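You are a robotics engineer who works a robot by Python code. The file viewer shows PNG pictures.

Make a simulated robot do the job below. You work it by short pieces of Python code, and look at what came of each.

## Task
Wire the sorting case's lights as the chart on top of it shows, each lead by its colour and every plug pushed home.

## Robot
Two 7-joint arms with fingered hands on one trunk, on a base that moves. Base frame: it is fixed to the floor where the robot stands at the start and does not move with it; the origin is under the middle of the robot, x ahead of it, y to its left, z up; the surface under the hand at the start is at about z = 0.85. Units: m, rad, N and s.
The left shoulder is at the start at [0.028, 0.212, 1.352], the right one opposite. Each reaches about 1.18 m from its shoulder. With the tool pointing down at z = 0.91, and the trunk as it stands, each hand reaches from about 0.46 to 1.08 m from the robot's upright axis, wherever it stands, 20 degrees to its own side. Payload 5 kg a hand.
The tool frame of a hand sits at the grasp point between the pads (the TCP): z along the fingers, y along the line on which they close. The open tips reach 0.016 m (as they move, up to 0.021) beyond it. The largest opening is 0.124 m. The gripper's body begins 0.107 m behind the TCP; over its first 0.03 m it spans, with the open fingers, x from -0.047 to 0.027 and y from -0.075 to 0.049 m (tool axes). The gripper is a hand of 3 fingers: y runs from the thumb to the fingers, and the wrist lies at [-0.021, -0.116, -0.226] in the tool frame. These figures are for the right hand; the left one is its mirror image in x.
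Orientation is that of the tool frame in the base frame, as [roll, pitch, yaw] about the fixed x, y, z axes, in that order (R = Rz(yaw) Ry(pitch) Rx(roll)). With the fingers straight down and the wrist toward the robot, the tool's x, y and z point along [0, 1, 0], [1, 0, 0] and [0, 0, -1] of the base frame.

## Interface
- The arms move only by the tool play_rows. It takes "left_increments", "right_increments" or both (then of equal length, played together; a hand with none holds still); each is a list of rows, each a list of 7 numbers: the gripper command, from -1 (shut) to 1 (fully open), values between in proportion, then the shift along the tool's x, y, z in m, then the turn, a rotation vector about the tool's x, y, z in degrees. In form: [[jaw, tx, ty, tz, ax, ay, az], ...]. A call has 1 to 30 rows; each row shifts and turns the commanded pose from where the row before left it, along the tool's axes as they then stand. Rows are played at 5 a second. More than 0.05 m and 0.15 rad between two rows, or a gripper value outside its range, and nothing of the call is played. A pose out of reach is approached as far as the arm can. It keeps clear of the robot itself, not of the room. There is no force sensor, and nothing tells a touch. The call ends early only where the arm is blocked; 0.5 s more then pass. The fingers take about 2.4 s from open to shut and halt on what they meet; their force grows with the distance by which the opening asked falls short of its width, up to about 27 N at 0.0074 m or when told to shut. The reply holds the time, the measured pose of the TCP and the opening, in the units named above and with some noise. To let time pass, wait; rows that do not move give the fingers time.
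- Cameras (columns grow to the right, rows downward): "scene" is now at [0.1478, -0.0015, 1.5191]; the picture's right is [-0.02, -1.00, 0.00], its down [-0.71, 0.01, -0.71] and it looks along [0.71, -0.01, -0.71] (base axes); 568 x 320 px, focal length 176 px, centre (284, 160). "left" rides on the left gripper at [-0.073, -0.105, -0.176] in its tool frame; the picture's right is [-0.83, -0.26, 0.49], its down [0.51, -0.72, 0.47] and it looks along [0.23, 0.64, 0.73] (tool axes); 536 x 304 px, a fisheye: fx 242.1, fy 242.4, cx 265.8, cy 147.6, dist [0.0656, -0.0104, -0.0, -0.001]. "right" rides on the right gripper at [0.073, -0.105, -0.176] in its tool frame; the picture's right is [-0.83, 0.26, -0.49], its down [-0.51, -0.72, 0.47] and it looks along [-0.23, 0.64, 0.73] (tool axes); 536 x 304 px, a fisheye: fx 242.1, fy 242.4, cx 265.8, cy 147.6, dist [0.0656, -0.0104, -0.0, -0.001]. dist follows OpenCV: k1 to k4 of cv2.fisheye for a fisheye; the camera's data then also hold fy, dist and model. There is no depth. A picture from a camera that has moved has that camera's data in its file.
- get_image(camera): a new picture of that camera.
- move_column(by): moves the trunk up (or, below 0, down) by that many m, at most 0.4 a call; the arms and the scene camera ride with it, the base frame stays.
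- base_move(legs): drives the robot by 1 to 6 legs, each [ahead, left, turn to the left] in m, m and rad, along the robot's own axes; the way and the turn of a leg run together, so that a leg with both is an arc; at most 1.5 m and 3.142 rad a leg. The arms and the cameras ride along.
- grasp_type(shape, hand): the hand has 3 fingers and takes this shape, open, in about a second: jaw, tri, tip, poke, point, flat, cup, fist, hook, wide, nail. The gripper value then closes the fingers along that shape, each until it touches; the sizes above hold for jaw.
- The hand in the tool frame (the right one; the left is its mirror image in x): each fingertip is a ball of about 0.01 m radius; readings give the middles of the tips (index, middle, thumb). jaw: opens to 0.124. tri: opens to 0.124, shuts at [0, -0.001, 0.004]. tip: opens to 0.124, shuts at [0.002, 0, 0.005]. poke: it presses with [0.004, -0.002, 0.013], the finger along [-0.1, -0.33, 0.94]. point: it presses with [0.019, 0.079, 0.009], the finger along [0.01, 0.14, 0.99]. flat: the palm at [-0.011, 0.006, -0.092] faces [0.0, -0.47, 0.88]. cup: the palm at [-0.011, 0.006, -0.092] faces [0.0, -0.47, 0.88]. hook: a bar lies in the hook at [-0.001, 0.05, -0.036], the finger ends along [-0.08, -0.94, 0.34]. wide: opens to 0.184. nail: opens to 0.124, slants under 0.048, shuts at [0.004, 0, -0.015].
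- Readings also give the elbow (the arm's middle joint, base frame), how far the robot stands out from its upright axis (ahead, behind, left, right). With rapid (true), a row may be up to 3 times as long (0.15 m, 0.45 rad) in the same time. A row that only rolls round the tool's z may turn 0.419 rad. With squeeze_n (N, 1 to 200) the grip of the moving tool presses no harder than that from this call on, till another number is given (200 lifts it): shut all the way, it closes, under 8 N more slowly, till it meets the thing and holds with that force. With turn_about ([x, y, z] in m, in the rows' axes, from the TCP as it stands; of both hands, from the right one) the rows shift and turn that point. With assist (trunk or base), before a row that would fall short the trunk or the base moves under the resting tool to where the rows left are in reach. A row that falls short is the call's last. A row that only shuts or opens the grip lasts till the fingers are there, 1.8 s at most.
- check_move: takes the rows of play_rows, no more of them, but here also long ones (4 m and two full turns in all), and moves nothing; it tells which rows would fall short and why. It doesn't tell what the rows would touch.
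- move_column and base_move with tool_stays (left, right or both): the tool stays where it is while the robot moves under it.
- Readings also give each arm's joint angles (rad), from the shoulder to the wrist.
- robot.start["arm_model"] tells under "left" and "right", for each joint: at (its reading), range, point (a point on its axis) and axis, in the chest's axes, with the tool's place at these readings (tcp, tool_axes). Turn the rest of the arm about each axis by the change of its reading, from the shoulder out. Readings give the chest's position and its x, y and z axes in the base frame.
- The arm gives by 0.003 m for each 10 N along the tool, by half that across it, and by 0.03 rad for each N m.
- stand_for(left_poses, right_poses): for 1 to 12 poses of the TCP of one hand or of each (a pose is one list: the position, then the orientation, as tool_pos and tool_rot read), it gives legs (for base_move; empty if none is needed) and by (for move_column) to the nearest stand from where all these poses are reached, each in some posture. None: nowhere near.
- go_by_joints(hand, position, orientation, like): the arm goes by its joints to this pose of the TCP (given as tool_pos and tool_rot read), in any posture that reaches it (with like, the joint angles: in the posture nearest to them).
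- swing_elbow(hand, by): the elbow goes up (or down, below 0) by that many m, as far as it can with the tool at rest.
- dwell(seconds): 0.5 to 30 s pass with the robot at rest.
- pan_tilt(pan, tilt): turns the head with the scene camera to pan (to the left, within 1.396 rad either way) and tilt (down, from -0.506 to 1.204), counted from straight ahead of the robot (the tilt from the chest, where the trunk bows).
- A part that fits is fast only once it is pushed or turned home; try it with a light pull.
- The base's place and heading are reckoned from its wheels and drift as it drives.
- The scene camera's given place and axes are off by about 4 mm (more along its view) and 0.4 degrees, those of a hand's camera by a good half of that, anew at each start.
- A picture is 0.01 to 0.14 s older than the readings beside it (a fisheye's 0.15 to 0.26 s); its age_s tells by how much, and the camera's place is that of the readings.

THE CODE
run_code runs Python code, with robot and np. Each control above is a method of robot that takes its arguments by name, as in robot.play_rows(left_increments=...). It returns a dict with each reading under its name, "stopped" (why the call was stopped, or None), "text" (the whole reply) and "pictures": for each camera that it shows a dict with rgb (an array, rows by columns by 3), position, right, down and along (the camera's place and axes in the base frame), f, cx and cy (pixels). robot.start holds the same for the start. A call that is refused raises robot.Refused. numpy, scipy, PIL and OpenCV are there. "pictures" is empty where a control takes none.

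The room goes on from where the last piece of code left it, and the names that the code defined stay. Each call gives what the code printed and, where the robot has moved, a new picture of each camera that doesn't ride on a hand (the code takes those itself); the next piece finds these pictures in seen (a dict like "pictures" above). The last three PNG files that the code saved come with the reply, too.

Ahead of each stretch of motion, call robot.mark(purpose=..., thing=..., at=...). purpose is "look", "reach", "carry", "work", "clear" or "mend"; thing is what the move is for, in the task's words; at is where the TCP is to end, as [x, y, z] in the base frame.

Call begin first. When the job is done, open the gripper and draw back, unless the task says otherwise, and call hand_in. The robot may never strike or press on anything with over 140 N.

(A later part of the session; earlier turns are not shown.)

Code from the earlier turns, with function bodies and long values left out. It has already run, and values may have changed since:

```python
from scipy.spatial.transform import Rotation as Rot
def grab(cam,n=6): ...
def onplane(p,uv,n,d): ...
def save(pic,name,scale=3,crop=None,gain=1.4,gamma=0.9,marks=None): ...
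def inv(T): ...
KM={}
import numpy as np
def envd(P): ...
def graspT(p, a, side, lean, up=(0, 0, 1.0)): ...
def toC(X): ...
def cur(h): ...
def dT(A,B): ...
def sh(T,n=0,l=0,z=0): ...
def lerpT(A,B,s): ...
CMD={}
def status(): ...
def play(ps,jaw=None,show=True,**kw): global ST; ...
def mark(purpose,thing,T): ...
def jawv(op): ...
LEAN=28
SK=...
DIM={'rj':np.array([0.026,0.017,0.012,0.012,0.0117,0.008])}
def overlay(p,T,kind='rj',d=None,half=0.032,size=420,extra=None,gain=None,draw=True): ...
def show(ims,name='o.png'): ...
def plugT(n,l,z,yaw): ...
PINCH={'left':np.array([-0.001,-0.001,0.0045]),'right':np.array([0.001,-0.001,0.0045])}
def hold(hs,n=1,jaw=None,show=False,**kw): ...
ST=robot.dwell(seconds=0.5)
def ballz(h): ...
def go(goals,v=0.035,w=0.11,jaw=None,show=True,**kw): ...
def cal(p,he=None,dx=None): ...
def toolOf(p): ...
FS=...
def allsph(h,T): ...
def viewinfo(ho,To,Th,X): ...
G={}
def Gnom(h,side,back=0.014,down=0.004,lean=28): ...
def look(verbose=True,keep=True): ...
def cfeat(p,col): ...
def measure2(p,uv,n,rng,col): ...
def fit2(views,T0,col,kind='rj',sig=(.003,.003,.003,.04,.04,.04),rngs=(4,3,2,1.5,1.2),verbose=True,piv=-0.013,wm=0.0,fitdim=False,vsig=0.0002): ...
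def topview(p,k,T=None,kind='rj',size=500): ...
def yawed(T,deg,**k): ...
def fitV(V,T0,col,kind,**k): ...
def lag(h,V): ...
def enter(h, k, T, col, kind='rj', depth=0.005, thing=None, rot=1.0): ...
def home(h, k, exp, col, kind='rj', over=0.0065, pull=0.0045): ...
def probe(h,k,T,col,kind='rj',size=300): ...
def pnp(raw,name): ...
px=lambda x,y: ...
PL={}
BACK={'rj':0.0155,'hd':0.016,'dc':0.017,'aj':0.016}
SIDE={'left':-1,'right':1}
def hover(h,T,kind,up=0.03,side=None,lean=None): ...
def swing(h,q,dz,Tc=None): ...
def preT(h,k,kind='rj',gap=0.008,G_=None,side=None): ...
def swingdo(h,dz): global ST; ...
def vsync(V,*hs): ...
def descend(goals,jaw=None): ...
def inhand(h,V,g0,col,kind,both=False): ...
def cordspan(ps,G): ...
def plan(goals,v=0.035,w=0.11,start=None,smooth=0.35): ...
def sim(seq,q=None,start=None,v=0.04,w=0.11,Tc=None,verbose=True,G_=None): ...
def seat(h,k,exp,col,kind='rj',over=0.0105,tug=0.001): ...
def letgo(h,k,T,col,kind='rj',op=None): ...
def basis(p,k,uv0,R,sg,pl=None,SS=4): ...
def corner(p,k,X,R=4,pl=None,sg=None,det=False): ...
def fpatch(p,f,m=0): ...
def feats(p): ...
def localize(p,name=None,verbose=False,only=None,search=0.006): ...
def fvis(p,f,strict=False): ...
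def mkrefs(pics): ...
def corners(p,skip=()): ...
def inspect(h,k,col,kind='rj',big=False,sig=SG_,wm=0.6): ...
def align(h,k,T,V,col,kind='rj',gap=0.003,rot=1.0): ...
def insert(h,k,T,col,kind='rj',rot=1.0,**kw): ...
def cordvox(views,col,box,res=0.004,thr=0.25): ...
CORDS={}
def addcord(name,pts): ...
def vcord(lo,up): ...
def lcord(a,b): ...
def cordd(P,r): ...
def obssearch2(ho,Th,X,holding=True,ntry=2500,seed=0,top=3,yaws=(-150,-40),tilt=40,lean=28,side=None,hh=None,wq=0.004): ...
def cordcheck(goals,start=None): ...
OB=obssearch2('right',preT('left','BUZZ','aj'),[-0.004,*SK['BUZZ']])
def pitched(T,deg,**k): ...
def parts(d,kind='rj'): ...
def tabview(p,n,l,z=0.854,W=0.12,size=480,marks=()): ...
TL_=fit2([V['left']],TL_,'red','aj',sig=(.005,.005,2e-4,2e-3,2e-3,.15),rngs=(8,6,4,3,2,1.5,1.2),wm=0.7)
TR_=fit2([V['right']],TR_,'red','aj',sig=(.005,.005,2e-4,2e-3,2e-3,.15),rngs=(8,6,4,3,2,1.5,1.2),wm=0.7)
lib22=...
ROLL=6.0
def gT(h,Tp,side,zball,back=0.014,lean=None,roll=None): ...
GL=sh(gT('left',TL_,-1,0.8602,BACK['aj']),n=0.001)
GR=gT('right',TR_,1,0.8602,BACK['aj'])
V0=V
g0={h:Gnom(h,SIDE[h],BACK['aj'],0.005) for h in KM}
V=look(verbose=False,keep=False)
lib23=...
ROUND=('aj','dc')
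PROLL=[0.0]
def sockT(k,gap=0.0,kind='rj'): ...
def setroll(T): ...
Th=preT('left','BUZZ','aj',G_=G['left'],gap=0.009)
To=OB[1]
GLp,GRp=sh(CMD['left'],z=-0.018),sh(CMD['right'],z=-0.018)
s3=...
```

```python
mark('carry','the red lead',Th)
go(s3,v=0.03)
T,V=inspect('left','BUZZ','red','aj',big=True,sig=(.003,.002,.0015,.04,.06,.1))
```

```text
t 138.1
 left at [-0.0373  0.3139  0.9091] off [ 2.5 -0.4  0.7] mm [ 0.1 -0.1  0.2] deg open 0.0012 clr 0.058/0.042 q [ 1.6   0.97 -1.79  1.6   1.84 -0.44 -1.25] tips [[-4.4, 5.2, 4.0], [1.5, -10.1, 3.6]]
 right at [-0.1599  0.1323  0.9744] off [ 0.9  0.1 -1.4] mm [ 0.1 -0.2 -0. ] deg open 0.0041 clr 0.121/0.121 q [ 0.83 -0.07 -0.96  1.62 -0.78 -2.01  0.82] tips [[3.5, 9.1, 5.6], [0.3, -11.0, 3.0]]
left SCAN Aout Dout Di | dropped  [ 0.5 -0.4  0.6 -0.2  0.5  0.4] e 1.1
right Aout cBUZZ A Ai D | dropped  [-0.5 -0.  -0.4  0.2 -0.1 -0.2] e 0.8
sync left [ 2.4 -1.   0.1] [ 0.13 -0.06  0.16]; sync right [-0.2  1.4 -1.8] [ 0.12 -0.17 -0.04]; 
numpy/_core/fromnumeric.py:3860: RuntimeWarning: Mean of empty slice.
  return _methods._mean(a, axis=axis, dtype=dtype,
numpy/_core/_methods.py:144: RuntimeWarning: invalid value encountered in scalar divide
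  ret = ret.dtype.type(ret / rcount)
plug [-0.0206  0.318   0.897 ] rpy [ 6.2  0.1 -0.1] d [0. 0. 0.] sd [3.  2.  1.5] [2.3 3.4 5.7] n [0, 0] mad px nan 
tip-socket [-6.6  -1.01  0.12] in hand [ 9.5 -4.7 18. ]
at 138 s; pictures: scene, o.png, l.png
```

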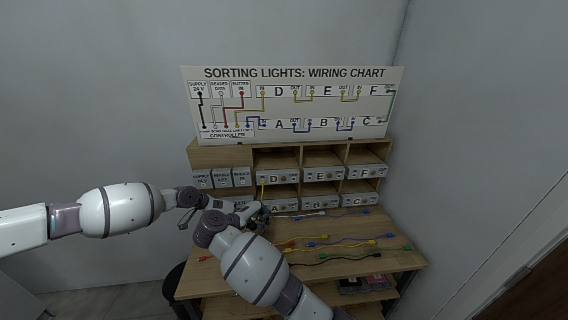

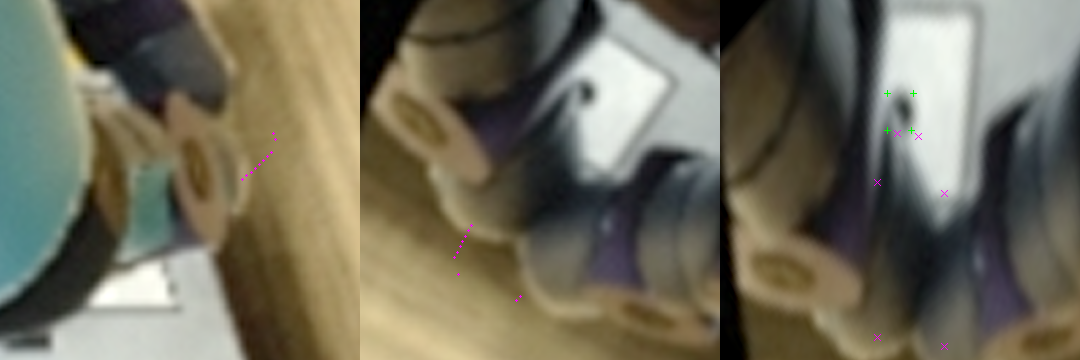

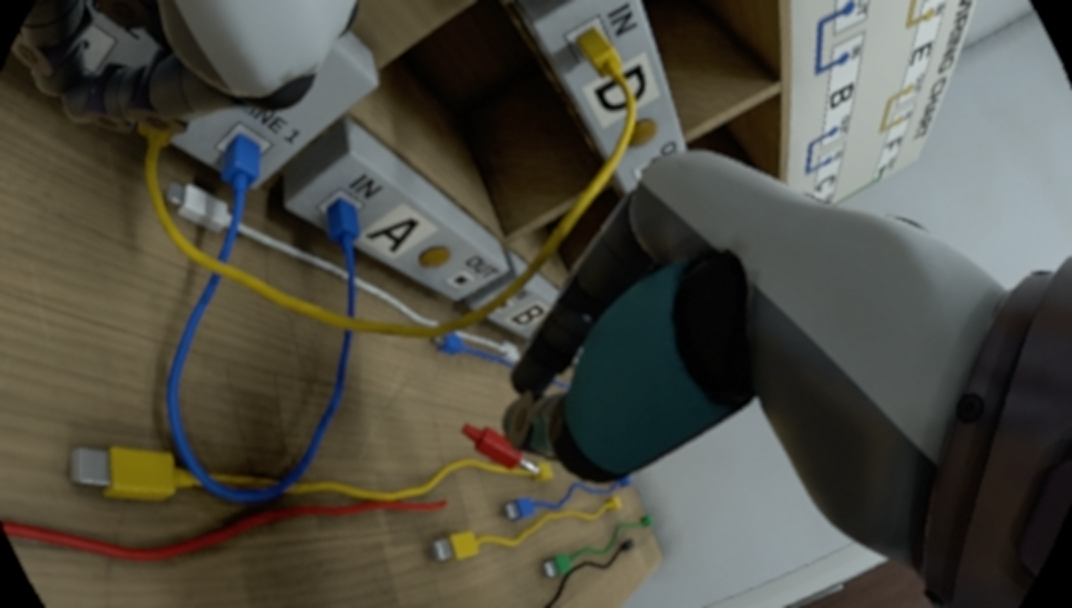

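```python
S=grab('scene',8);Vn=look(verbose=False,keep=False)
save(S,'s.png',7,crop=(170,190,340,300),gain=1.8)
save(Vn['right'],'r.png',6,crop=(150,170,330,300),gain=1.6)
save(Vn['left'],'l.png',2,gain=1.3)
```

```text
at 138 s; pictures: s.png, r.png, l.png
```

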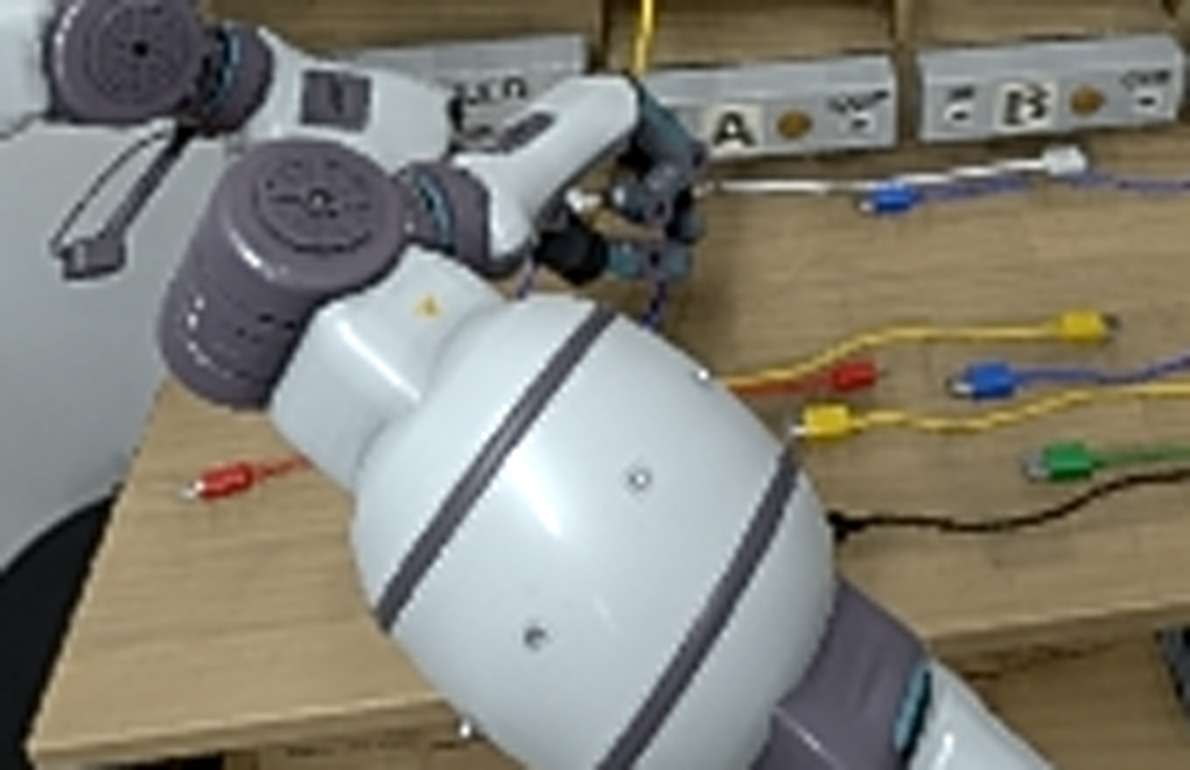

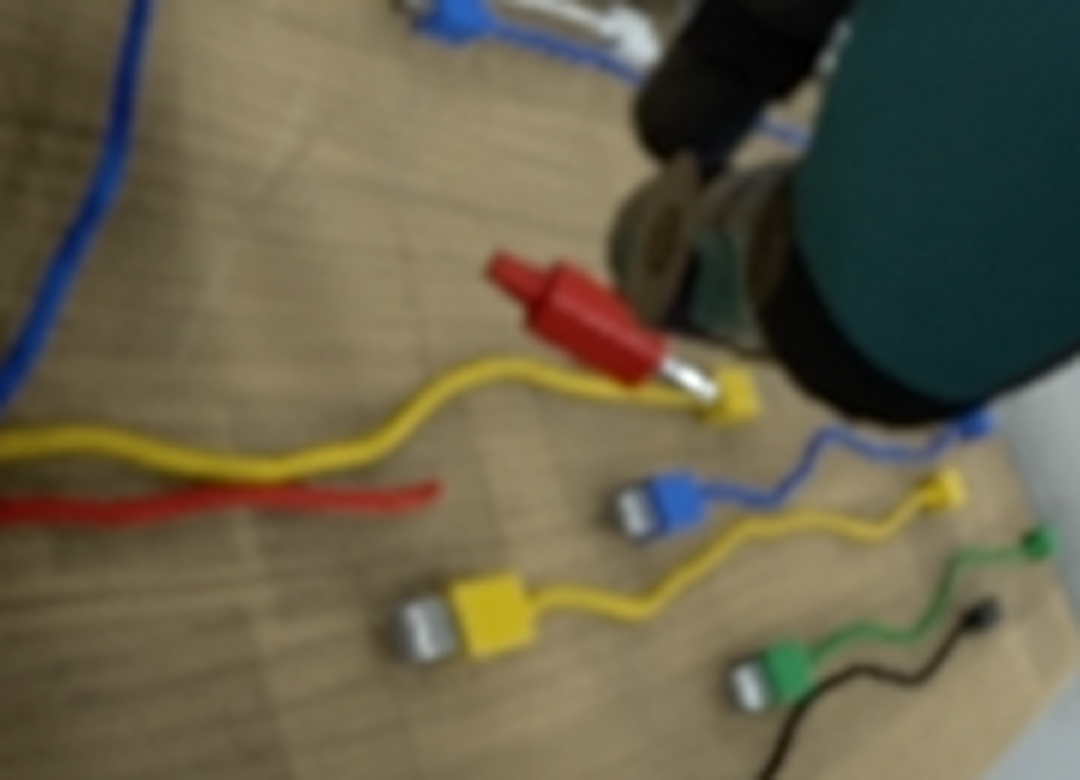

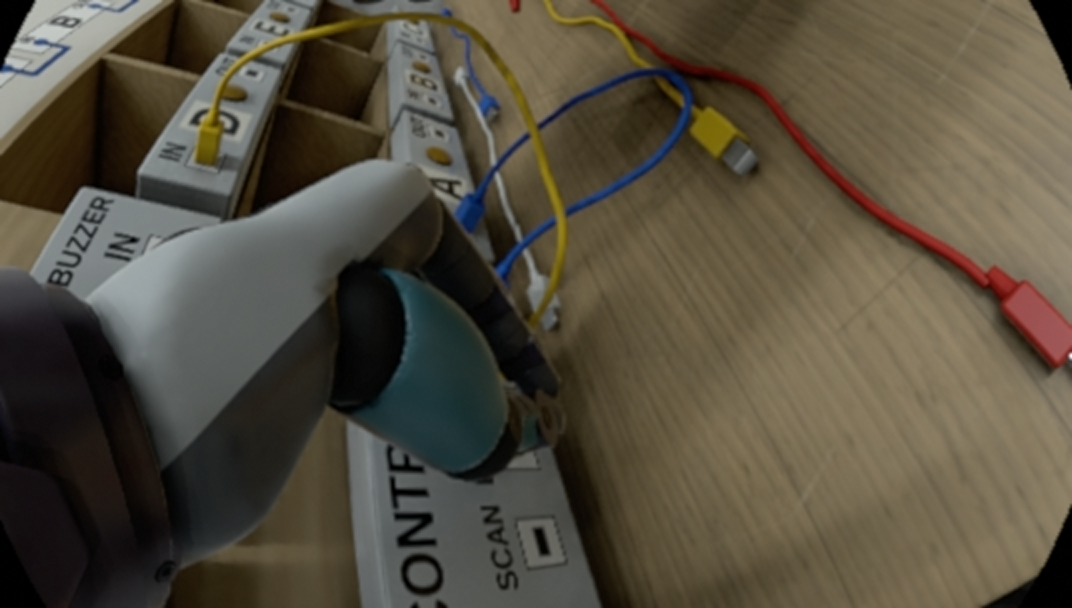

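```python
def tablept(p,uv,z=0.857): return toC(onplane(cal(p),uv,(0,0,1),z))
a=tablept(Vn['left'],(1038/2,322/2));b=tablept(Vn['left'],(998/2,280/2));print(a,b)
for uv in[(170+225/7,190+481/7),(170+853/7,190+376/7)]: print(toC(onplane(S,(uv[0]-.5,uv[1]-.5),(0,0,1),0.857)))
print(toC(onplane(S,(170+1085/7-.5,190+326/7-.5),(0,0,1),0.858)),PL['yel2R'][:3,3])
yaw=np.degrees(np.arctan2(a[1]-b[1],a[0]-b[0]));d=(a-b)/np.linalg.norm(a-b)
TL_=fit2([Vn['left']],plugT(*(a+0.0125*d),yaw),'red','aj',sig=(.005,.005,2e-4,2e-3,2e-3,.15),rngs=(8,6,4,3,2,1.5,1.2))
show([overlay(Vn['left'],TL_,'aj',half=0.04,size=400),tabview(S,-0.18,0.04,W=0.2,size=400)])
```

```text
[-0.20103267  0.39941578  0.857     ] [-0.1999404   0.38133621  0.857     ]
[-0.20152847  0.40563943  0.857     ]
[-0.17769306  0.03622582  0.857     ]
[-0.16045488 -0.11870066  0.858     ] [-0.15791298 -0.13538822  0.85799844]
plug [-0.2024  0.4128  0.8571] rpy [-0.1 -0.  94.2] d [0.9 0.4 0.1] sd [0.2 0.2 0.2] [0.1 0.1 0.3] n [67] mad px 0.23
at 138 s; pictures: o.png
```

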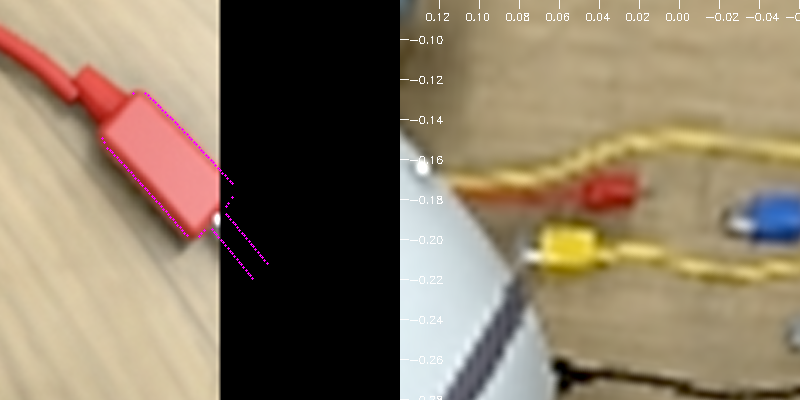

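```python
PINCH_TIP={h:PINCH[h].copy() for h in KM};PINCH_NAIL={'left':np.array([-0.0035,-0.0005,-0.0155]),'right':np.array([0.0035,-0.0005,-0.0155])}
PINCH.update(PINCH_NAIL);ROLL=0.0
HL=sh(gT('left',TL_,-1,0.864,0.014),z=0.04);HR=sh(gT('right',plugT(-0.2,-0.02,0.857,-90),1,0.864,0.014),z=0.06);L0=CMD['left'];R0=CMD['right']
s1={'left':[sh(L0,n=-0.04,z=0.03,l=0.02),yawed(L0,45,n=-0.11,l=0.09,z=0.04),HL],'right':[sh(R0,n=-0.02,l=-0.04),sh(HR,l=0.03,z=0.02),HR]}
q,_=sim([s1]);cordcheck(s1);print(q)
```

```text
n 22 l arm 0.059 hand 0.043 lim 0.38 err 0.000 elb [-0.47  0.71  1.23]| r arm 0.121 hand 0.082 lim 0.00 err 0.001 elb [-0.61 -0.2   0.94]| mut 0.045 (0, 10, 10) 
cord clr {'left': np.float64(0.015), 'right': np.float64(0.014)} {'left': 0, 'right': 0}
{'left': array([ 1.37666676,  1.01369574, -1.65059543,  2.08613116,  0.40380446,
       -1.59995937,  1.25522516]), 'right': array([ 0.6752067 ,  0.27831173, -0.72756717,  1.95750191, -0.2211067 ,
       -1.76509384,  0.34633811])}
at 138 s; pictures: none, as the robot has not moved
```

```python
mark('mend','the red lead',HL)
go(s1,v=0.035,show=False,jaw={'left':jawv(0.07),'right':jawv(0.07)})
ST=robot.grasp_type(shape='nail',hand='left');ST=robot.grasp_type(shape='nail',hand='right')
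go({'left':[sh(HL,z=-0.012)],'right':[sh(HR,z=-0.012)]},v=0.0018,jaw={'left':jawv(0.024),'right':jawv(0.024)})
V=look();vsync(V)
TL_=fit2([V['left']],TL_,'red','aj',sig=(.005,.005,2e-4,2e-3,2e-3,.15),rngs=(8,6,4,3,2,1.5,1.2),wm=0.7)
show([overlay(V['left'],TL_,'aj',half=0.05,size=450),tabview(V['right'],-0.19,0.07,W=0.2,size=450)])
```

```text
t 150.0
 left at [-0.2009  0.4096  0.8814] off [0.7 0.4 1.4] mm [-0.4 -0.3 -0. ] deg open 0.0242 clr 0.155/0.049 q [ 1.35  1.01 -1.65  2.07  0.38 -1.58  1.26] tips [[-5.2, 21.9, -14.7], [-2.7, -22.1, -17.2]]
 right at [-0.1983 -0.0177  0.8995] off [ 1.2 -1.3 -0.5] mm [-0.2 -0.   0.1] deg open 0.0248 clr 0.122/0.070 q [ 0.64  0.26 -0.7   1.94 -0.25 -1.73  0.32] tips [[5.3, 22.0, -15.1], [2.3, -22.8, -17.0]]
left POWER SCAN BUZZ SUP tSCAN | dropped  [ 0.2  1.  -0.4 -0.1  0.1 -0.2] e 0.6
right Aout Dout Ein Ao Do Ei | dropped  [ 0.1 -0.9 -0.7  0.2  0.1 -0.1] e 0.5
sync left [0.1 1.2 0.3] [-0.31 -0.27 -0.01]; sync right [ 0.7 -0.4  0.6] [-0.22  0.01  0.05]; 
plug [-0.2031  0.4121  0.8572] rpy [-1.000e-01  0.000e+00  1.011e+02] d [-0.5 -0.8  0. ] sd [0.4 0.3 0.2] [0.1 0.1 0.6] n [58] mad px 0.11
at 150 s; pictures: scene, o.png
```

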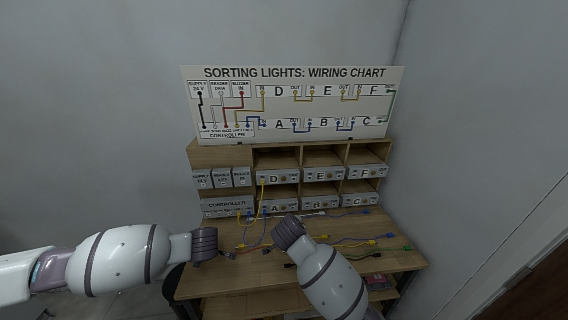

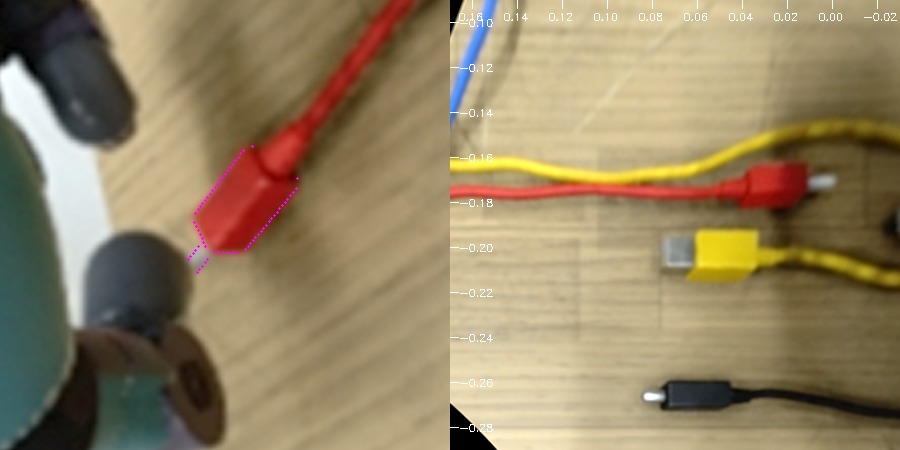

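```python
PINCH_NAIL={'left':np.array([-0.0038,-0.0003,-0.016]),'right':np.array([0.0038,-0.0003,-0.016])};PINCH.update(PINCH_NAIL)
GL=gT('left',TL_,-1,0.862,0.014)
mark('mend','the red lead',GL)
descend({'left':GL})
V0=look(verbose=False,keep=False);print(lag('left',V0),ballz('left'),toolOf(V0['left'])[:3,3])
g=inv(toolOf(V0['left']))@TL_
show([overlay(V0['left'],TL_,'aj',half=0.035,size=450)])
```

```text
[-0.1 -1.3  0.8] [0.8613 0.8641] [-0.2022292   0.40778858  0.85041833]
at 152 s; pictures: scene, o.png
```

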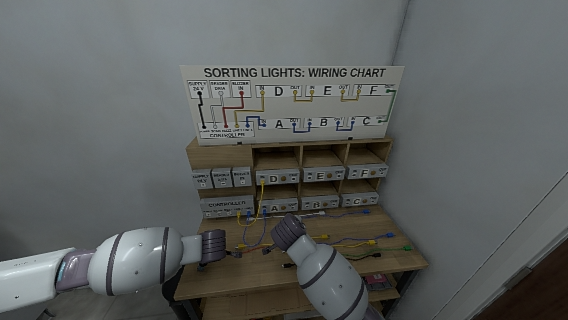

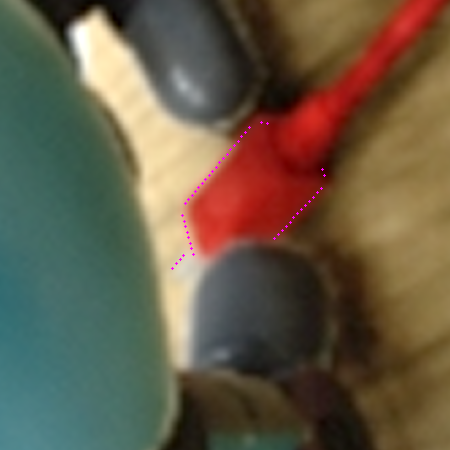

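```python
go({'left':[sh(CMD['left'],z=-0.0015)]},v=0.002,show=False);print(ballz('left'))
hold(['left'],1,jaw={'left':-1},squeeze_n=5,show=False);print(ballz('left'),ST['left_fingertips'],ST['left_opening'])
V1=look(verbose=False,keep=False);print(lag('left',V1))
mark('carry','the red lead',sh(CMD['left'],z=0.024))
go({'left':[sh(CMD['left'],z=0.024)]},v=0.008,show=False);print(ST['left_fingertips'],ST['left_opening'])
V=look(verbose=False,keep=False)
T=fit2([V['left']],toolOf(V['left'])@g,'red','aj',sig=(.002,.002,.002,.2,.2,.1),rngs=(6,5,4,3,2,1.5,1.2),wm=0.7)
show([overlay(V1['left'],toolOf(V1['left'])@g,'aj',half=0.035,size=420),overlay(V['left'],toolOf(V['left'])@g,'aj',half=0.035,size=420),overlay(V['left'],T,'aj',half=0.035,size=420)])
```

```text
[0.8611 0.8638]
[0.8601 0.8625] [[-0.0061, 0.0127, -0.0151], [0.0135, -0.0043, -0.0634], [-0.0042, -0.0168, -0.0169]] 0.0088
[0.6 0.1 1.7]
[[-0.0061, 0.0127, -0.0151], [0.0132, -0.0039, -0.0648], [-0.0015, -0.0161, -0.0162]] 0.0078
plug [-0.2038  0.4126  0.8786] rpy [ 4.8 -1.9 99. ] d [-0.3  1.  -0.8] sd [1.3 1.  1.1] [8.4 3.  2.9] n [22] mad px 0.06
at 156 s; pictures: scene, o.png
```

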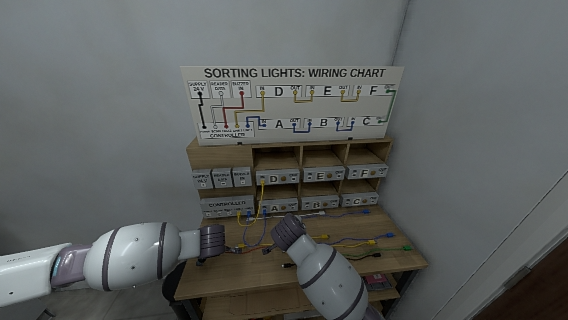

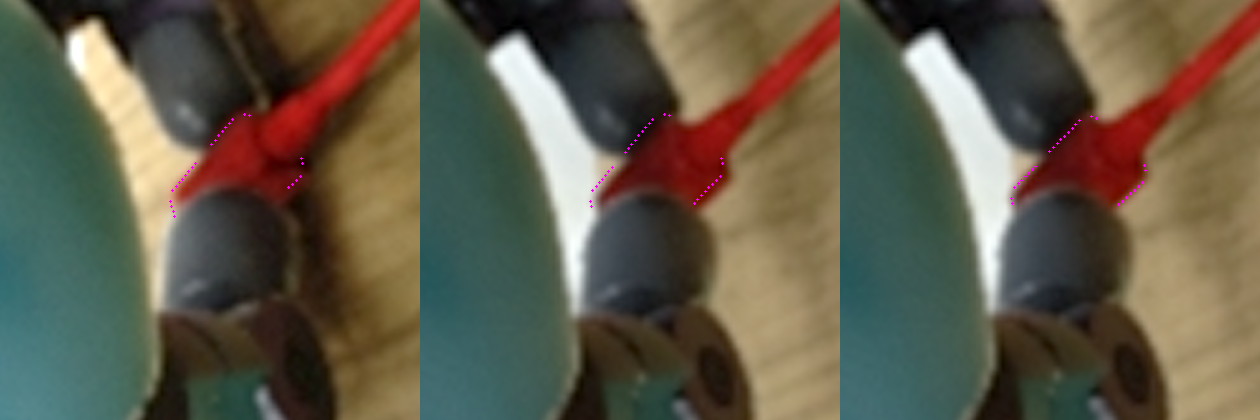

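```python
G['left']=inv(toolOf(V['left']))@T;L0=CMD['left'];R0=CMD['right']
HR=sh(gT('right',plugT(-0.205,0.125,0.857,-100),1,0.864,0.014),z=0.04)
s={'left':[sh(L0,n=-0.05,l=0.04),sh(L0,n=-0.10,l=0.115,z=0.0)],'right':[sh(R0,l=0.03),HR]}
sim([s]);cordcheck(s)
mark('mend','the red lead',s['left'][-1])
go(s,v=0.015,squeeze_n=9)
V=look();vsync(V)
T=fit2([V['left']],toolOf(V['left'])@G['left'],'red','aj',sig=(.002,.002,.002,.2,.2,.1),rngs=(6,5,4,3,2,1.5,1.2),wm=0.7)
show([overlay(V['left'],toolOf(V['left'])@G['left'],'aj',half=0.035,size=450),tabview(V['right'],-0.2,0.16,W=0.2,size=450)])
```

```text
n 7 l arm 0.148 hand 0.042 lim 0.27 err 0.000 elb [-0.58  0.78  1.26]| r arm 0.110 hand 0.062 lim 0.12 err 0.000 elb [-0.59 -0.06  0.93]| mut 0.062 (5, 10, 10) 
cord clr {'left': np.float64(0.125), 'right': np.float64(0.023)} {'left': 0, 'right': 8}
t 159.4
 left at [-0.3025  0.5237  0.8726] off [-0.3 -0.4  0.4] mm [ 0.3  0.2 -0.1] deg open 0.0074 clr 0.154/0.055 q [ 1.25  1.27 -1.66  2.24  0.31 -1.56  1.36] tips [[-5.8, 12.8, -14.4], [-3.6, -16.0, -15.9]]
 right at [-0.203   0.1289  0.8897] off [ 1.2  0.9 -2. ] mm [-0.3 -0.2 -0.2] deg open 0.0248 clr 0.109/0.061 q [ 0.69 -0.02 -0.83  1.73 -0.48 -1.88  0.5 ] tips [[5.3, 22.0, -15.1], [2.3, -22.8, -17.0]]
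left  | dropped  [0. 0. 0. 0. 0. 0.] e 0.0
right Dout A Ai D Do | dropped  [ 0.2 -0.2  0.8 -0.  -0.2  0.1] e 0.7
sync left [ 0.2 -0.   0.9] [ 0.25  0.18 -0.05]; sync right [ 0.6 -0.7 -1. ] [-0.26 -0.23 -0.12]; 
plug [-0.3039  0.5283  0.8795] rpy [  7.5  -1.6 101. ] d [0.5 0.1 0.1] sd [1.3 1.1 1.1] [6.5 2.3 2.6] n [22] mad px 0.09
at 159 s; pictures: scene, o.png
```

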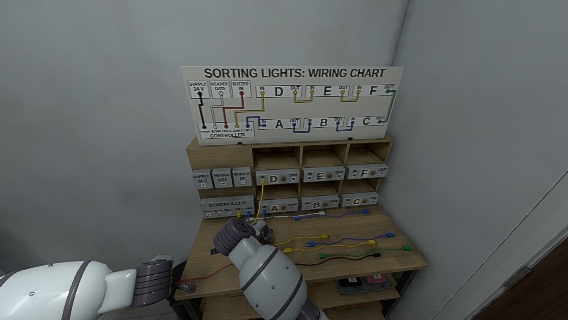

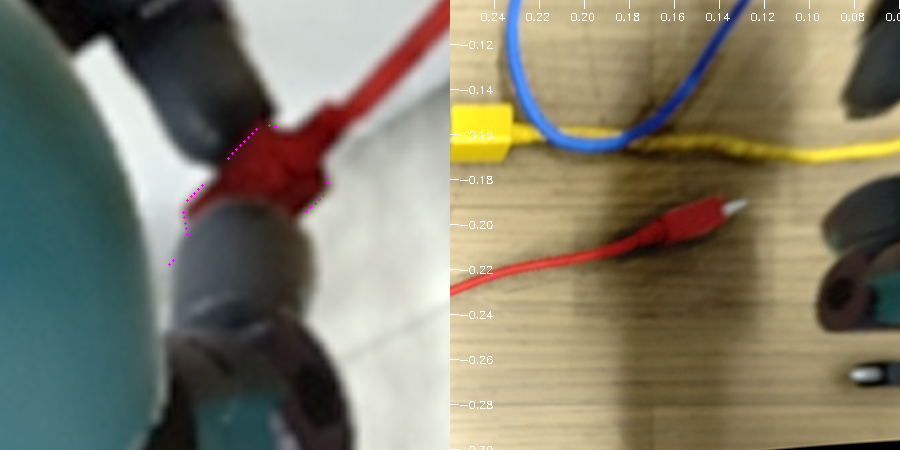

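```python
G['left']=inv(toolOf(V['left']))@T
TR_=fit2([V['right']],plugT(-0.196,0.143,0.857,-72),'red','aj',sig=(.005,.005,2e-4,2e-3,2e-3,.15),rngs=(8,6,4,3,2,1.5,1.2),wm=0.7)
im0=overlay(V['right'],TR_,'aj',half=0.04,size=400)
GR=gT('right',TR_,1,0.8608,0.014)
s={'right':[sh(GR,z=0.02),GR]};sim([s])
show([im0])
```

```text
plug [-0.1965  0.1461  0.857 ] rpy [ -0.   -0.  -72.1] d [-3.1  0.5  0. ] sd [0.5 0.2 0.2] [0.1 0.1 0.5] n [58] mad px 0.16 
 n 7 r arm 0.098 hand 0.019 lim 0.13 err 0.000 elb [-0.61 -0.12  0.93]| mut 0.048 (4, 10, 10)
at 159 s; pictures: o.png
```

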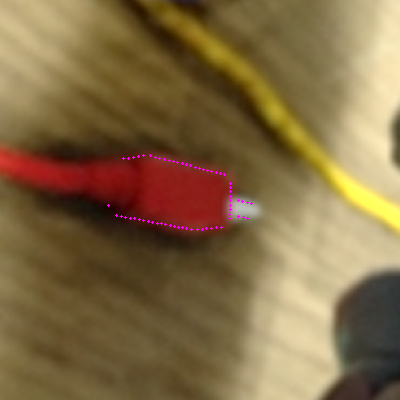

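```python
mark('mend','the red lead',GR)
ps=plan({'right':[sh(GR,z=0.018),sh(GR,z=0.004)]},v=0.012);ps['right']+=[sh(GR,z=0.0015),GR];play(ps,show=False)
V0=look(verbose=False,keep=False);print(lag('right',V0),ballz('right'));g=inv(toolOf(V0['right']))@TR_
hold(['right'],1,jaw={'right':-1},squeeze_n=5,show=False);print(ballz('right'),ST['right_fingertips'],ST['right_opening'])
mark('carry','the red lead',sh(CMD['right'],z=0.024))
go({'right':[sh(CMD['right'],z=0.024,l=0.004)]},v=0.008,show=False);print(ST['right_fingertips'],ST['right_opening'])
V=look(verbose=False,keep=False)
T=fit2([V['right']],toolOf(V['right'])@g,'red','aj',sig=(.002,.002,.001,.1,.05,.1),rngs=(6,5,4,3,2,1.5,1.2),wm=0.7);G['right']=inv(toolOf(V['right']))@T
show([overlay(V0['right'],TR_,'aj',half=0.035,size=400),overlay(V['right'],T,'aj',half=0.035,size=400)])
print(G['left'][:3,3],G['right'][:3,3])
```

```text
[0.1 0.4 2. ] [0.8613 0.8645]
[0.8616 0.8646] [[0.0048, 0.019, -0.0153], [-0.0128, -0.0045, -0.0632], [0.0029, -0.0111, -0.0178]] 0.0126
[[0.005, 0.0188, -0.0146], [-0.014, -0.0038, -0.0651], [0.0026, -0.0125, -0.017]] 0.0104
plug [-0.1929  0.1522  0.8785] rpy [ -1.2  -0.6 -70.8] d [-2.   3.5  0.7] sd [1.1 0.9 0.8] [5.2 2.7 4.2] n [16] mad px 0.15 
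[ 0.00708898 -0.00104389 -0.00350432] [-0.00478019  0.0032401  -0.00586304]
at 165 s; pictures: scene, o.png
```

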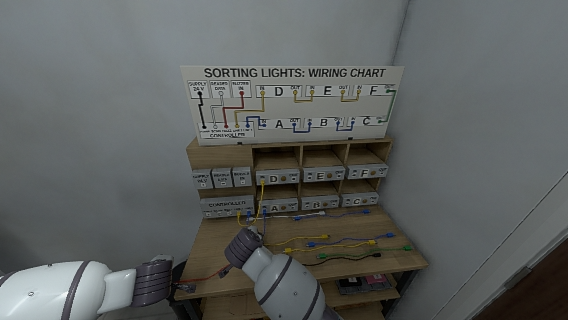

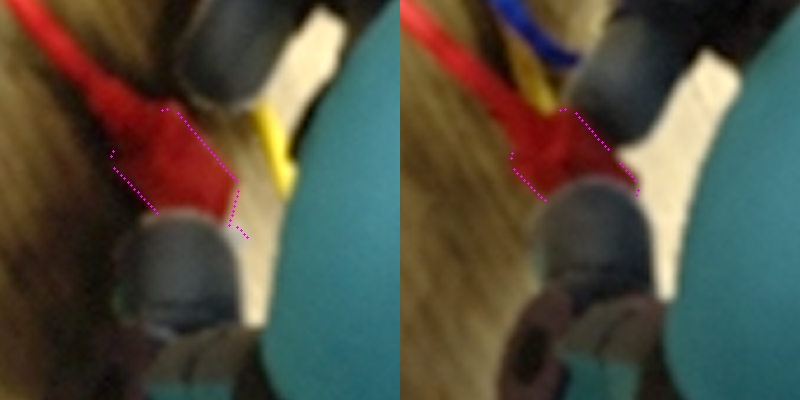

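```python
FS_TIP=FS.copy()
FS_NAIL=np.array([[.005,.013,-.015,.0105],[.004,.027,-.024,.011],[.003,.041,-.034,.012],[0,.045,-.055,.013],[.003,-.016,-.017,.011],[.003,-.031,-.023,.011],[.002,-.046,-.029,.015],[0,-.052,-.055,.018],[-.015,.03,-.052,.013],[-.013,-.004,-.064,.01]])
FS=FS_NAIL
PROLL[0]=Rot.from_matrix((graspT((0,0,0),(1,0,0),-1,28)@G['left'])[:3,:3]).as_euler('xyz',degrees=True)[0];print(PROLL)
Th=preT('left','BUZZ','aj',G_=G['left'],gap=0.009)
P,r=allsph('left',preT('left','BUZZ','aj',G_=G['left'],gap=-0.014));print((envd(P)-r).round(3),cordd(P,r))
CORDS['block']=np.array([[-0.09,0.19,0.97],[-0.06,0.19,0.97],[-0.09,0.17,0.94],[-0.06,0.16,0.94],[-0.09,0.16,1.0],[-0.06,0.16,1.0],[-0.07,0.15,0.91]])
OB=obssearch2('right',Th,[-0.004,*SK['BUZZ']],top=4);del CORDS['block']
```

```text
[np.float64(7.329548454166993)]
[0.128 0.031 0.023 0.013 0.019 0.01  0.01  0.005 0.008 0.01  0.016 0.004
 0.007 0.005 0.012 0.001 0.012 0.012] 0.009165400205004143
c 2.52 [-0.2, 0.03, 0.13, -88.43, -1.37, 24.97] tcp [-0.052  0.208  0.963] uv [139. 119.] los 0.006 dist 0.240 cord 0.016 ik err 0.000 arm 0.110 lim 0.33 mut 0.030
c 2.53 [-0.19, 0.03, 0.15, -89.82, -1.11, 18.31] tcp [-0.059  0.207  0.965] uv [145. 108.] los 0.008 dist 0.246 cord 0.016 ik err 0.000 arm 0.121 lim 0.28 mut 0.031
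c 2.60 [-0.2, 0.03, 0.14, -82.97, 11.07, 20.33] tcp [-0.062  0.196  0.987] uv [131.  87.] los 0.006 dist 0.248 cord 0.015 ik err 0.000 arm 0.125 lim 0.33 mut 0.035
c 2.93 [-0.2, 0.02, 0.15, -128.39, -5.18, 21.06] tcp [-0.179  0.15   0.96 ] uv [38. 25.] los 0.007 dist 0.254 cord 0.015 ik err 0.000 arm 0.123 lim 0.10 mut 0.037
at 165 s; pictures: none, as the robot has not moved
```

```python
To=sh(OB[3],n=-0.008);print(viewinfo('right',To,Th,[-0.004,*SK['BUZZ']]))
L0=CMD['left'];R0=CMD['right']
s3={'left':[yawed(L0,-20,n=0.05,l=-0.03,z=0.03),yawed(L0,-65,n=0.13,l=-0.11,z=0.04),sh(Th,n=-0.035,l=0.01,z=0.015),Th],'right':[sh(R0,z=0.04,l=0.0),lerpT(sh(R0,z=0.08),sh(To,n=-0.02,l=-0.02),0.5),sh(To,l=-0.01,n=-0.005),To]}
sim([s3],G_=G,v=0.03);cordcheck(s3)
```

```text
{'uv': array([39.72524002, 20.12735225]), 'free': np.float64(20.127351760864258), 'los': np.float64(0.006719016614421796), 'dist': np.float64(0.26028106281435787), 'dir': array([-0.81685535,  0.09597453,  0.56880246])}
 n 24 l arm 0.048 hand 0.033 lim 0.27 err 0.000 elb [-0.43  0.68  1.29]| r arm 0.109 hand 0.043 lim 0.00 err 0.002 elb [-0.58  0.03  0.95]| mut 0.041 (22, 10, 10) span 0.272 max 0.271
cord clr {'left': np.float64(0.01), 'right': np.float64(0.009)} {'left': 23, 'right': 6}
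at 165 s; pictures: none, as the robot has not moved
```

```python
mark('carry','the red lead',Th)
go(s3,v=0.03,squeeze_n=9)
T,V=inspect('left','BUZZ','red','aj',big=True,sig=(.003,.002,.0015,.06,.06,.1))
```

```text
t 170.6
 left at [-0.0274  0.3183  0.8903] off [ 0.4  0.4 -0.3] mm [-0.3 -0.  -0.1] deg open 0.0057 clr 0.049/0.034 q [ 1.61  0.94 -1.82  1.53  1.95 -0.45 -1.34] tips [[-6.1, 11.7, -13.7], [-3.6, -16.0, -15.9]]
 right at [-0.1858  0.1508  0.9603] off [1.1 0.5 0.6] mm [ 0.3  0.  -0.1] deg open 0.0101 clr 0.123/0.116 q [ 0.71 -0.21 -0.82  1.58 -0.98 -2.01  0.82] tips [[5.5, 16.3, -15.6], [2.6, -12.5, -17.0]]
left Aout Bin Dout cSCAN cSCAN cSCAN cBZin cBZin Di tBZin | dropped  [ 0.3 -1.3 -0.5  0.3 -0.  -1.3] e 1.5
right Aout Dout A Ai | dropped cBUZZ [-0.2 -0.1 -0.  -0.1 -0.1 -0.1] e 0.5
sync left [-1.1 -0.2  0.5] [-0.32 -0.04 -0.09]; sync right [ 0.2 -0.2  0.3] [ 0.28 -0.01 -0.06]; 
plug [-0.0237  0.3173  0.8969] rpy [ 4.8 -3.4 -3.3] d [ 0.4 -0.9 -1.1] sd [0.5 0.3 0.4] [1.4 1.1 0.5] n [19, 40] mad px 0.13 
tip-socket [-9.74 -2.5   0.88] in hand [ 7.2  0.4 -2.9]
at 171 s; pictures: scene, o.png, l.png
```

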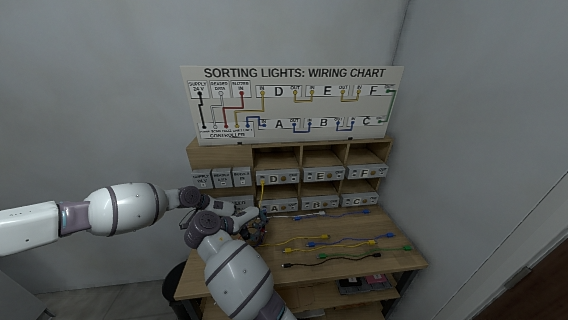

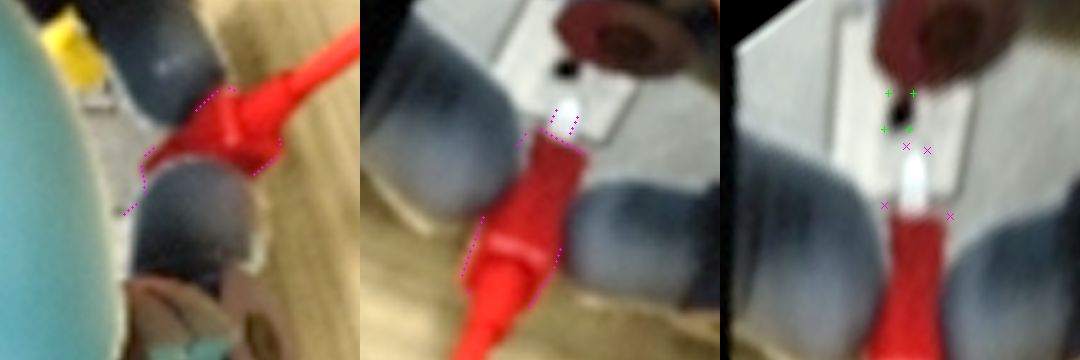

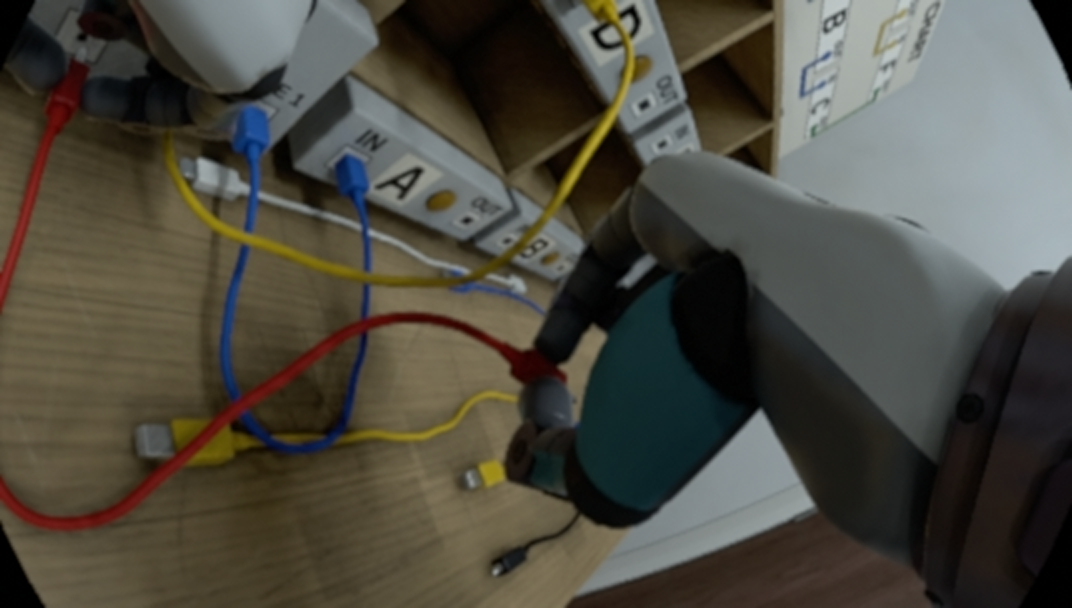

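```python
setroll(T)
align('left','BUZZ',T,V,'red','aj',gap=0.003)
T,V=inspect('left','BUZZ','red','aj',sig=(.002,.002,.001,.03,.03,.06))
```

```text
left cSCAN cBZin cBZin cBZin tBZin | dropped  [ 1.4 -0.9 -1.3 -0.2  0.3  4.1] e 1.4
right Aout Dout Ein cL1 A Ai | dropped  [-0.2  0.4  0.2 -0.3 -0.1 -0. ] e 0.6
sync left [-2.1 -1.7 -0.7] [0.36 0.42 0.55]; sync right [-0.3 -0.1 -0.3] [ 0. -0.  0.]; 
plug [-0.0202  0.3182  0.8969] rpy [ 4.8 -0.5 -0.6] d [-1.1  1.1  0.6] sd [0.5 0.3 0.4] [1.1 0.9 0.5] n [22, 37] mad px 0.13 
tip-socket [-6.21 -0.96  0.15] in hand [ 6.6 -0.6 -3.9]
at 172 s; pictures: scene, o.png
```

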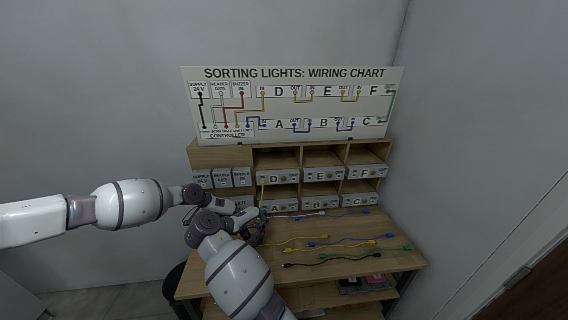

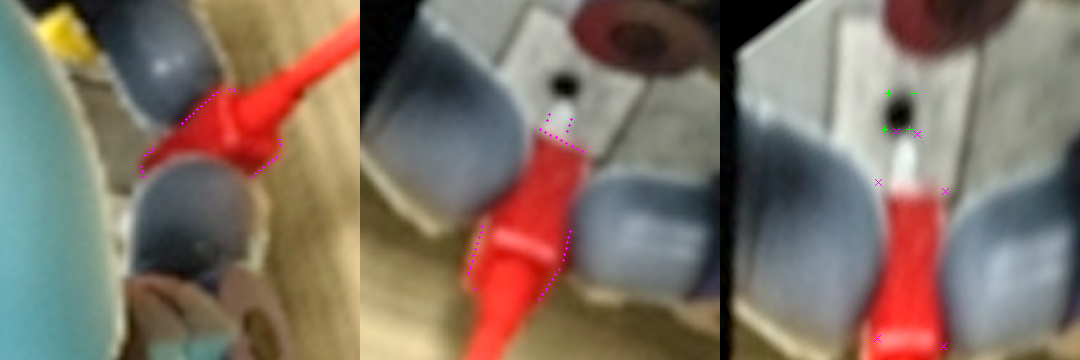

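```python
print(cur('left')[:3,3],CMD['left'][:3,3],ST['left_fingertips'],ST['left_joint angles'])
save(V['right'],'r.png',6,crop=(0,0,170,110),gain=1.8)
P,r=allsph('left',cur('left'));print(np.c_[P,r,envd(P)-r].round(3)[7:])
save(V['left'],'l.png',5,crop=(150,60,330,260),gain=1.8)
```

```text
[-0.02291048  0.31715867  0.8906    ] [-0.02462006  0.31737133  0.89068613] [[-0.0061, 0.0117, -0.0137], [0.0121, -0.0025, -0.0688], [-0.0036, -0.016, -0.0159]] [1.648, 0.911, -1.873, 1.501, 1.95, -0.461, -1.251]
[[-0.033  0.304  0.902  0.01   0.022]
 [-0.035  0.289  0.911  0.011  0.024]
 [-0.037  0.275  0.92   0.012  0.025]
 [-0.042  0.271  0.941  0.013  0.029]
 [-0.033  0.333  0.905  0.011  0.022]
 [-0.036  0.347  0.911  0.011  0.025]
 [-0.039  0.362  0.917  0.015  0.024]
 [-0.048  0.368  0.941  0.018  0.03 ]
 [-0.028  0.287  0.944  0.013  0.015]
 [-0.037  0.32   0.955  0.01   0.027]
 [-0.1    0.428  1.107  0.075  0.025]]
at 172 s; pictures: r.png, l.png
```

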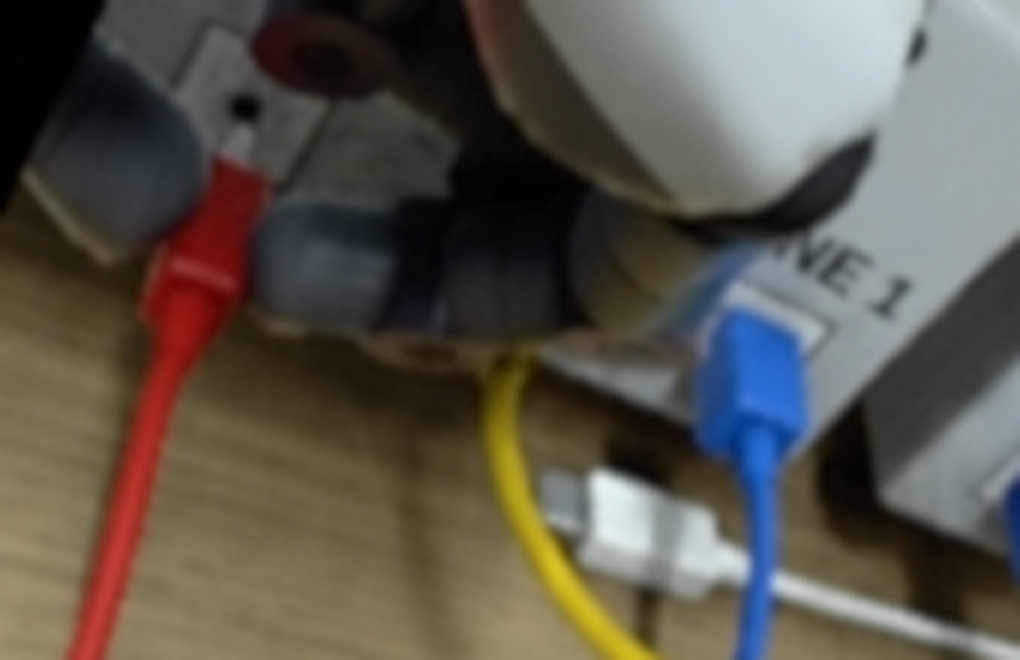

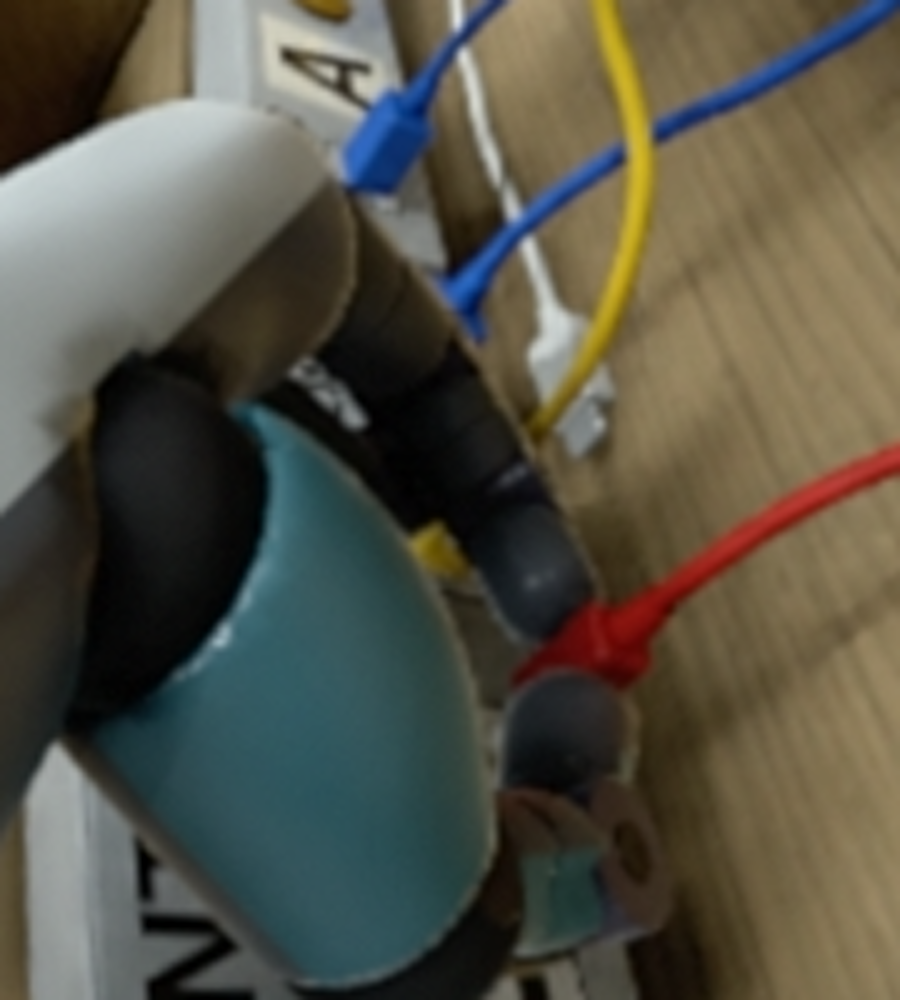

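```python
PROLL[0]=4.8-8
align('left','BUZZ',sh(T,n=0.0005),V,'red','aj',gap=0.005)
status()
T,V=inspect('left','BUZZ','red','aj',sig=(.002,.002,.001,.03,.03,.06))
```

```text
t 173.5
 left at [-0.0203  0.3188  0.8908] off [ 3.7  1.5 -0.1] mm [-0.1 -0.5 -0.3] deg open 0.0057 clr 0.036/0.021 q [ 1.51  0.95 -1.69  1.46  2.15 -0.49 -1.46] tips [[-6.1, 11.7, -13.7], [-3.6, -16.0, -15.9]]
 right at [-0.1859  0.1508  0.9602] off [1.1 0.9 0.5] mm [ 0.1 -0.   0. ] deg open 0.0101 clr 0.122/0.115 q [ 0.7  -0.21 -0.82  1.58 -0.98 -2.    0.82] tips [[5.5, 16.3, -15.6], [2.6, -12.5, -17.0]]
left cSCAN cSCAN | dropped Bin Aout Dout cBZin cBZin cBZin [ 0.2 -0.7  0.5  0.2  0.  -0. ] e 1.3
right Aout Dout Ein A Ai | dropped  [ 0.2 -0.3  0.  -0.  -0.   0.2] e 0.4
sync left [2.8 0.6 0. ] [-0.02 -0.44 -0.29]; sync right [0.3 0.  0.7] [0.04 0.   0.03]; 
plug [-0.017   0.3192  0.8968] rpy [-2.4  0.3  0.5] d [-0.9 -0.5 -0.2] sd [0.5 0.2 0.4] [1.1 0.9 0.5] n [19, 42] mad px 0.19 
tip-socket [-3.02  0.31 -0.2 ] in hand [ 6.1 -0.2 -3.9]
at 173 s; pictures: scene, o.png
```

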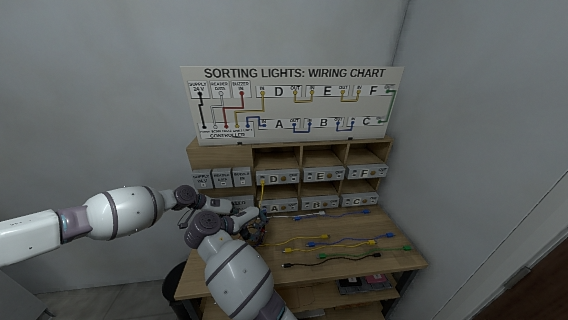

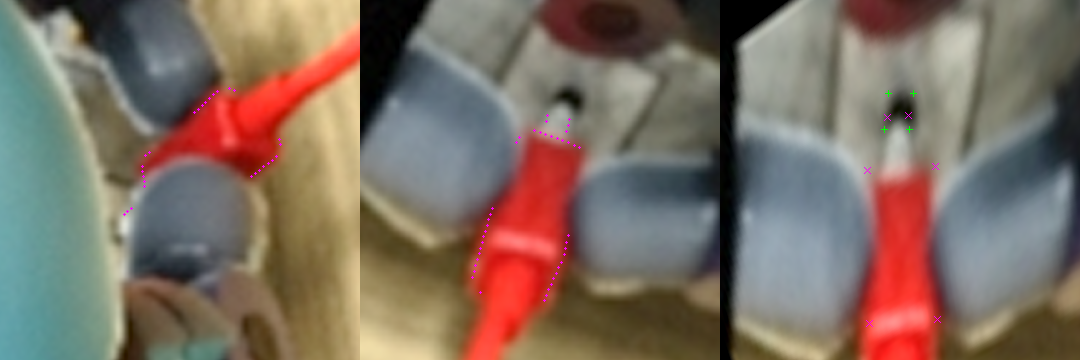

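```python
setroll(T)
T2,V,exp=enter('left','BUZZ',T,'red','aj',depth=0.007,rot=0.3)
print(ST['left_fingertips'],((inv(toolOf(V['left']))@T2)[:3,3]*1e3).round(1))
show([overlay(V['left'],T2,'aj',size=400,half=0.03),topview(V['right'],'BUZZ',T2,'aj',size=400)])
```

```text
entered [ 4.53 -3.52  0.5 ] rpy [-1.3 -0.8 -2.9] lag [-2.3 -1.4 -0.3]
[[-0.0061, 0.0117, -0.0137], [0.0127, -0.003, -0.0674], [-0.0036, -0.016, -0.0159]] [ 6.   1.2 -4.4]
at 175 s; pictures: scene, o.png
```

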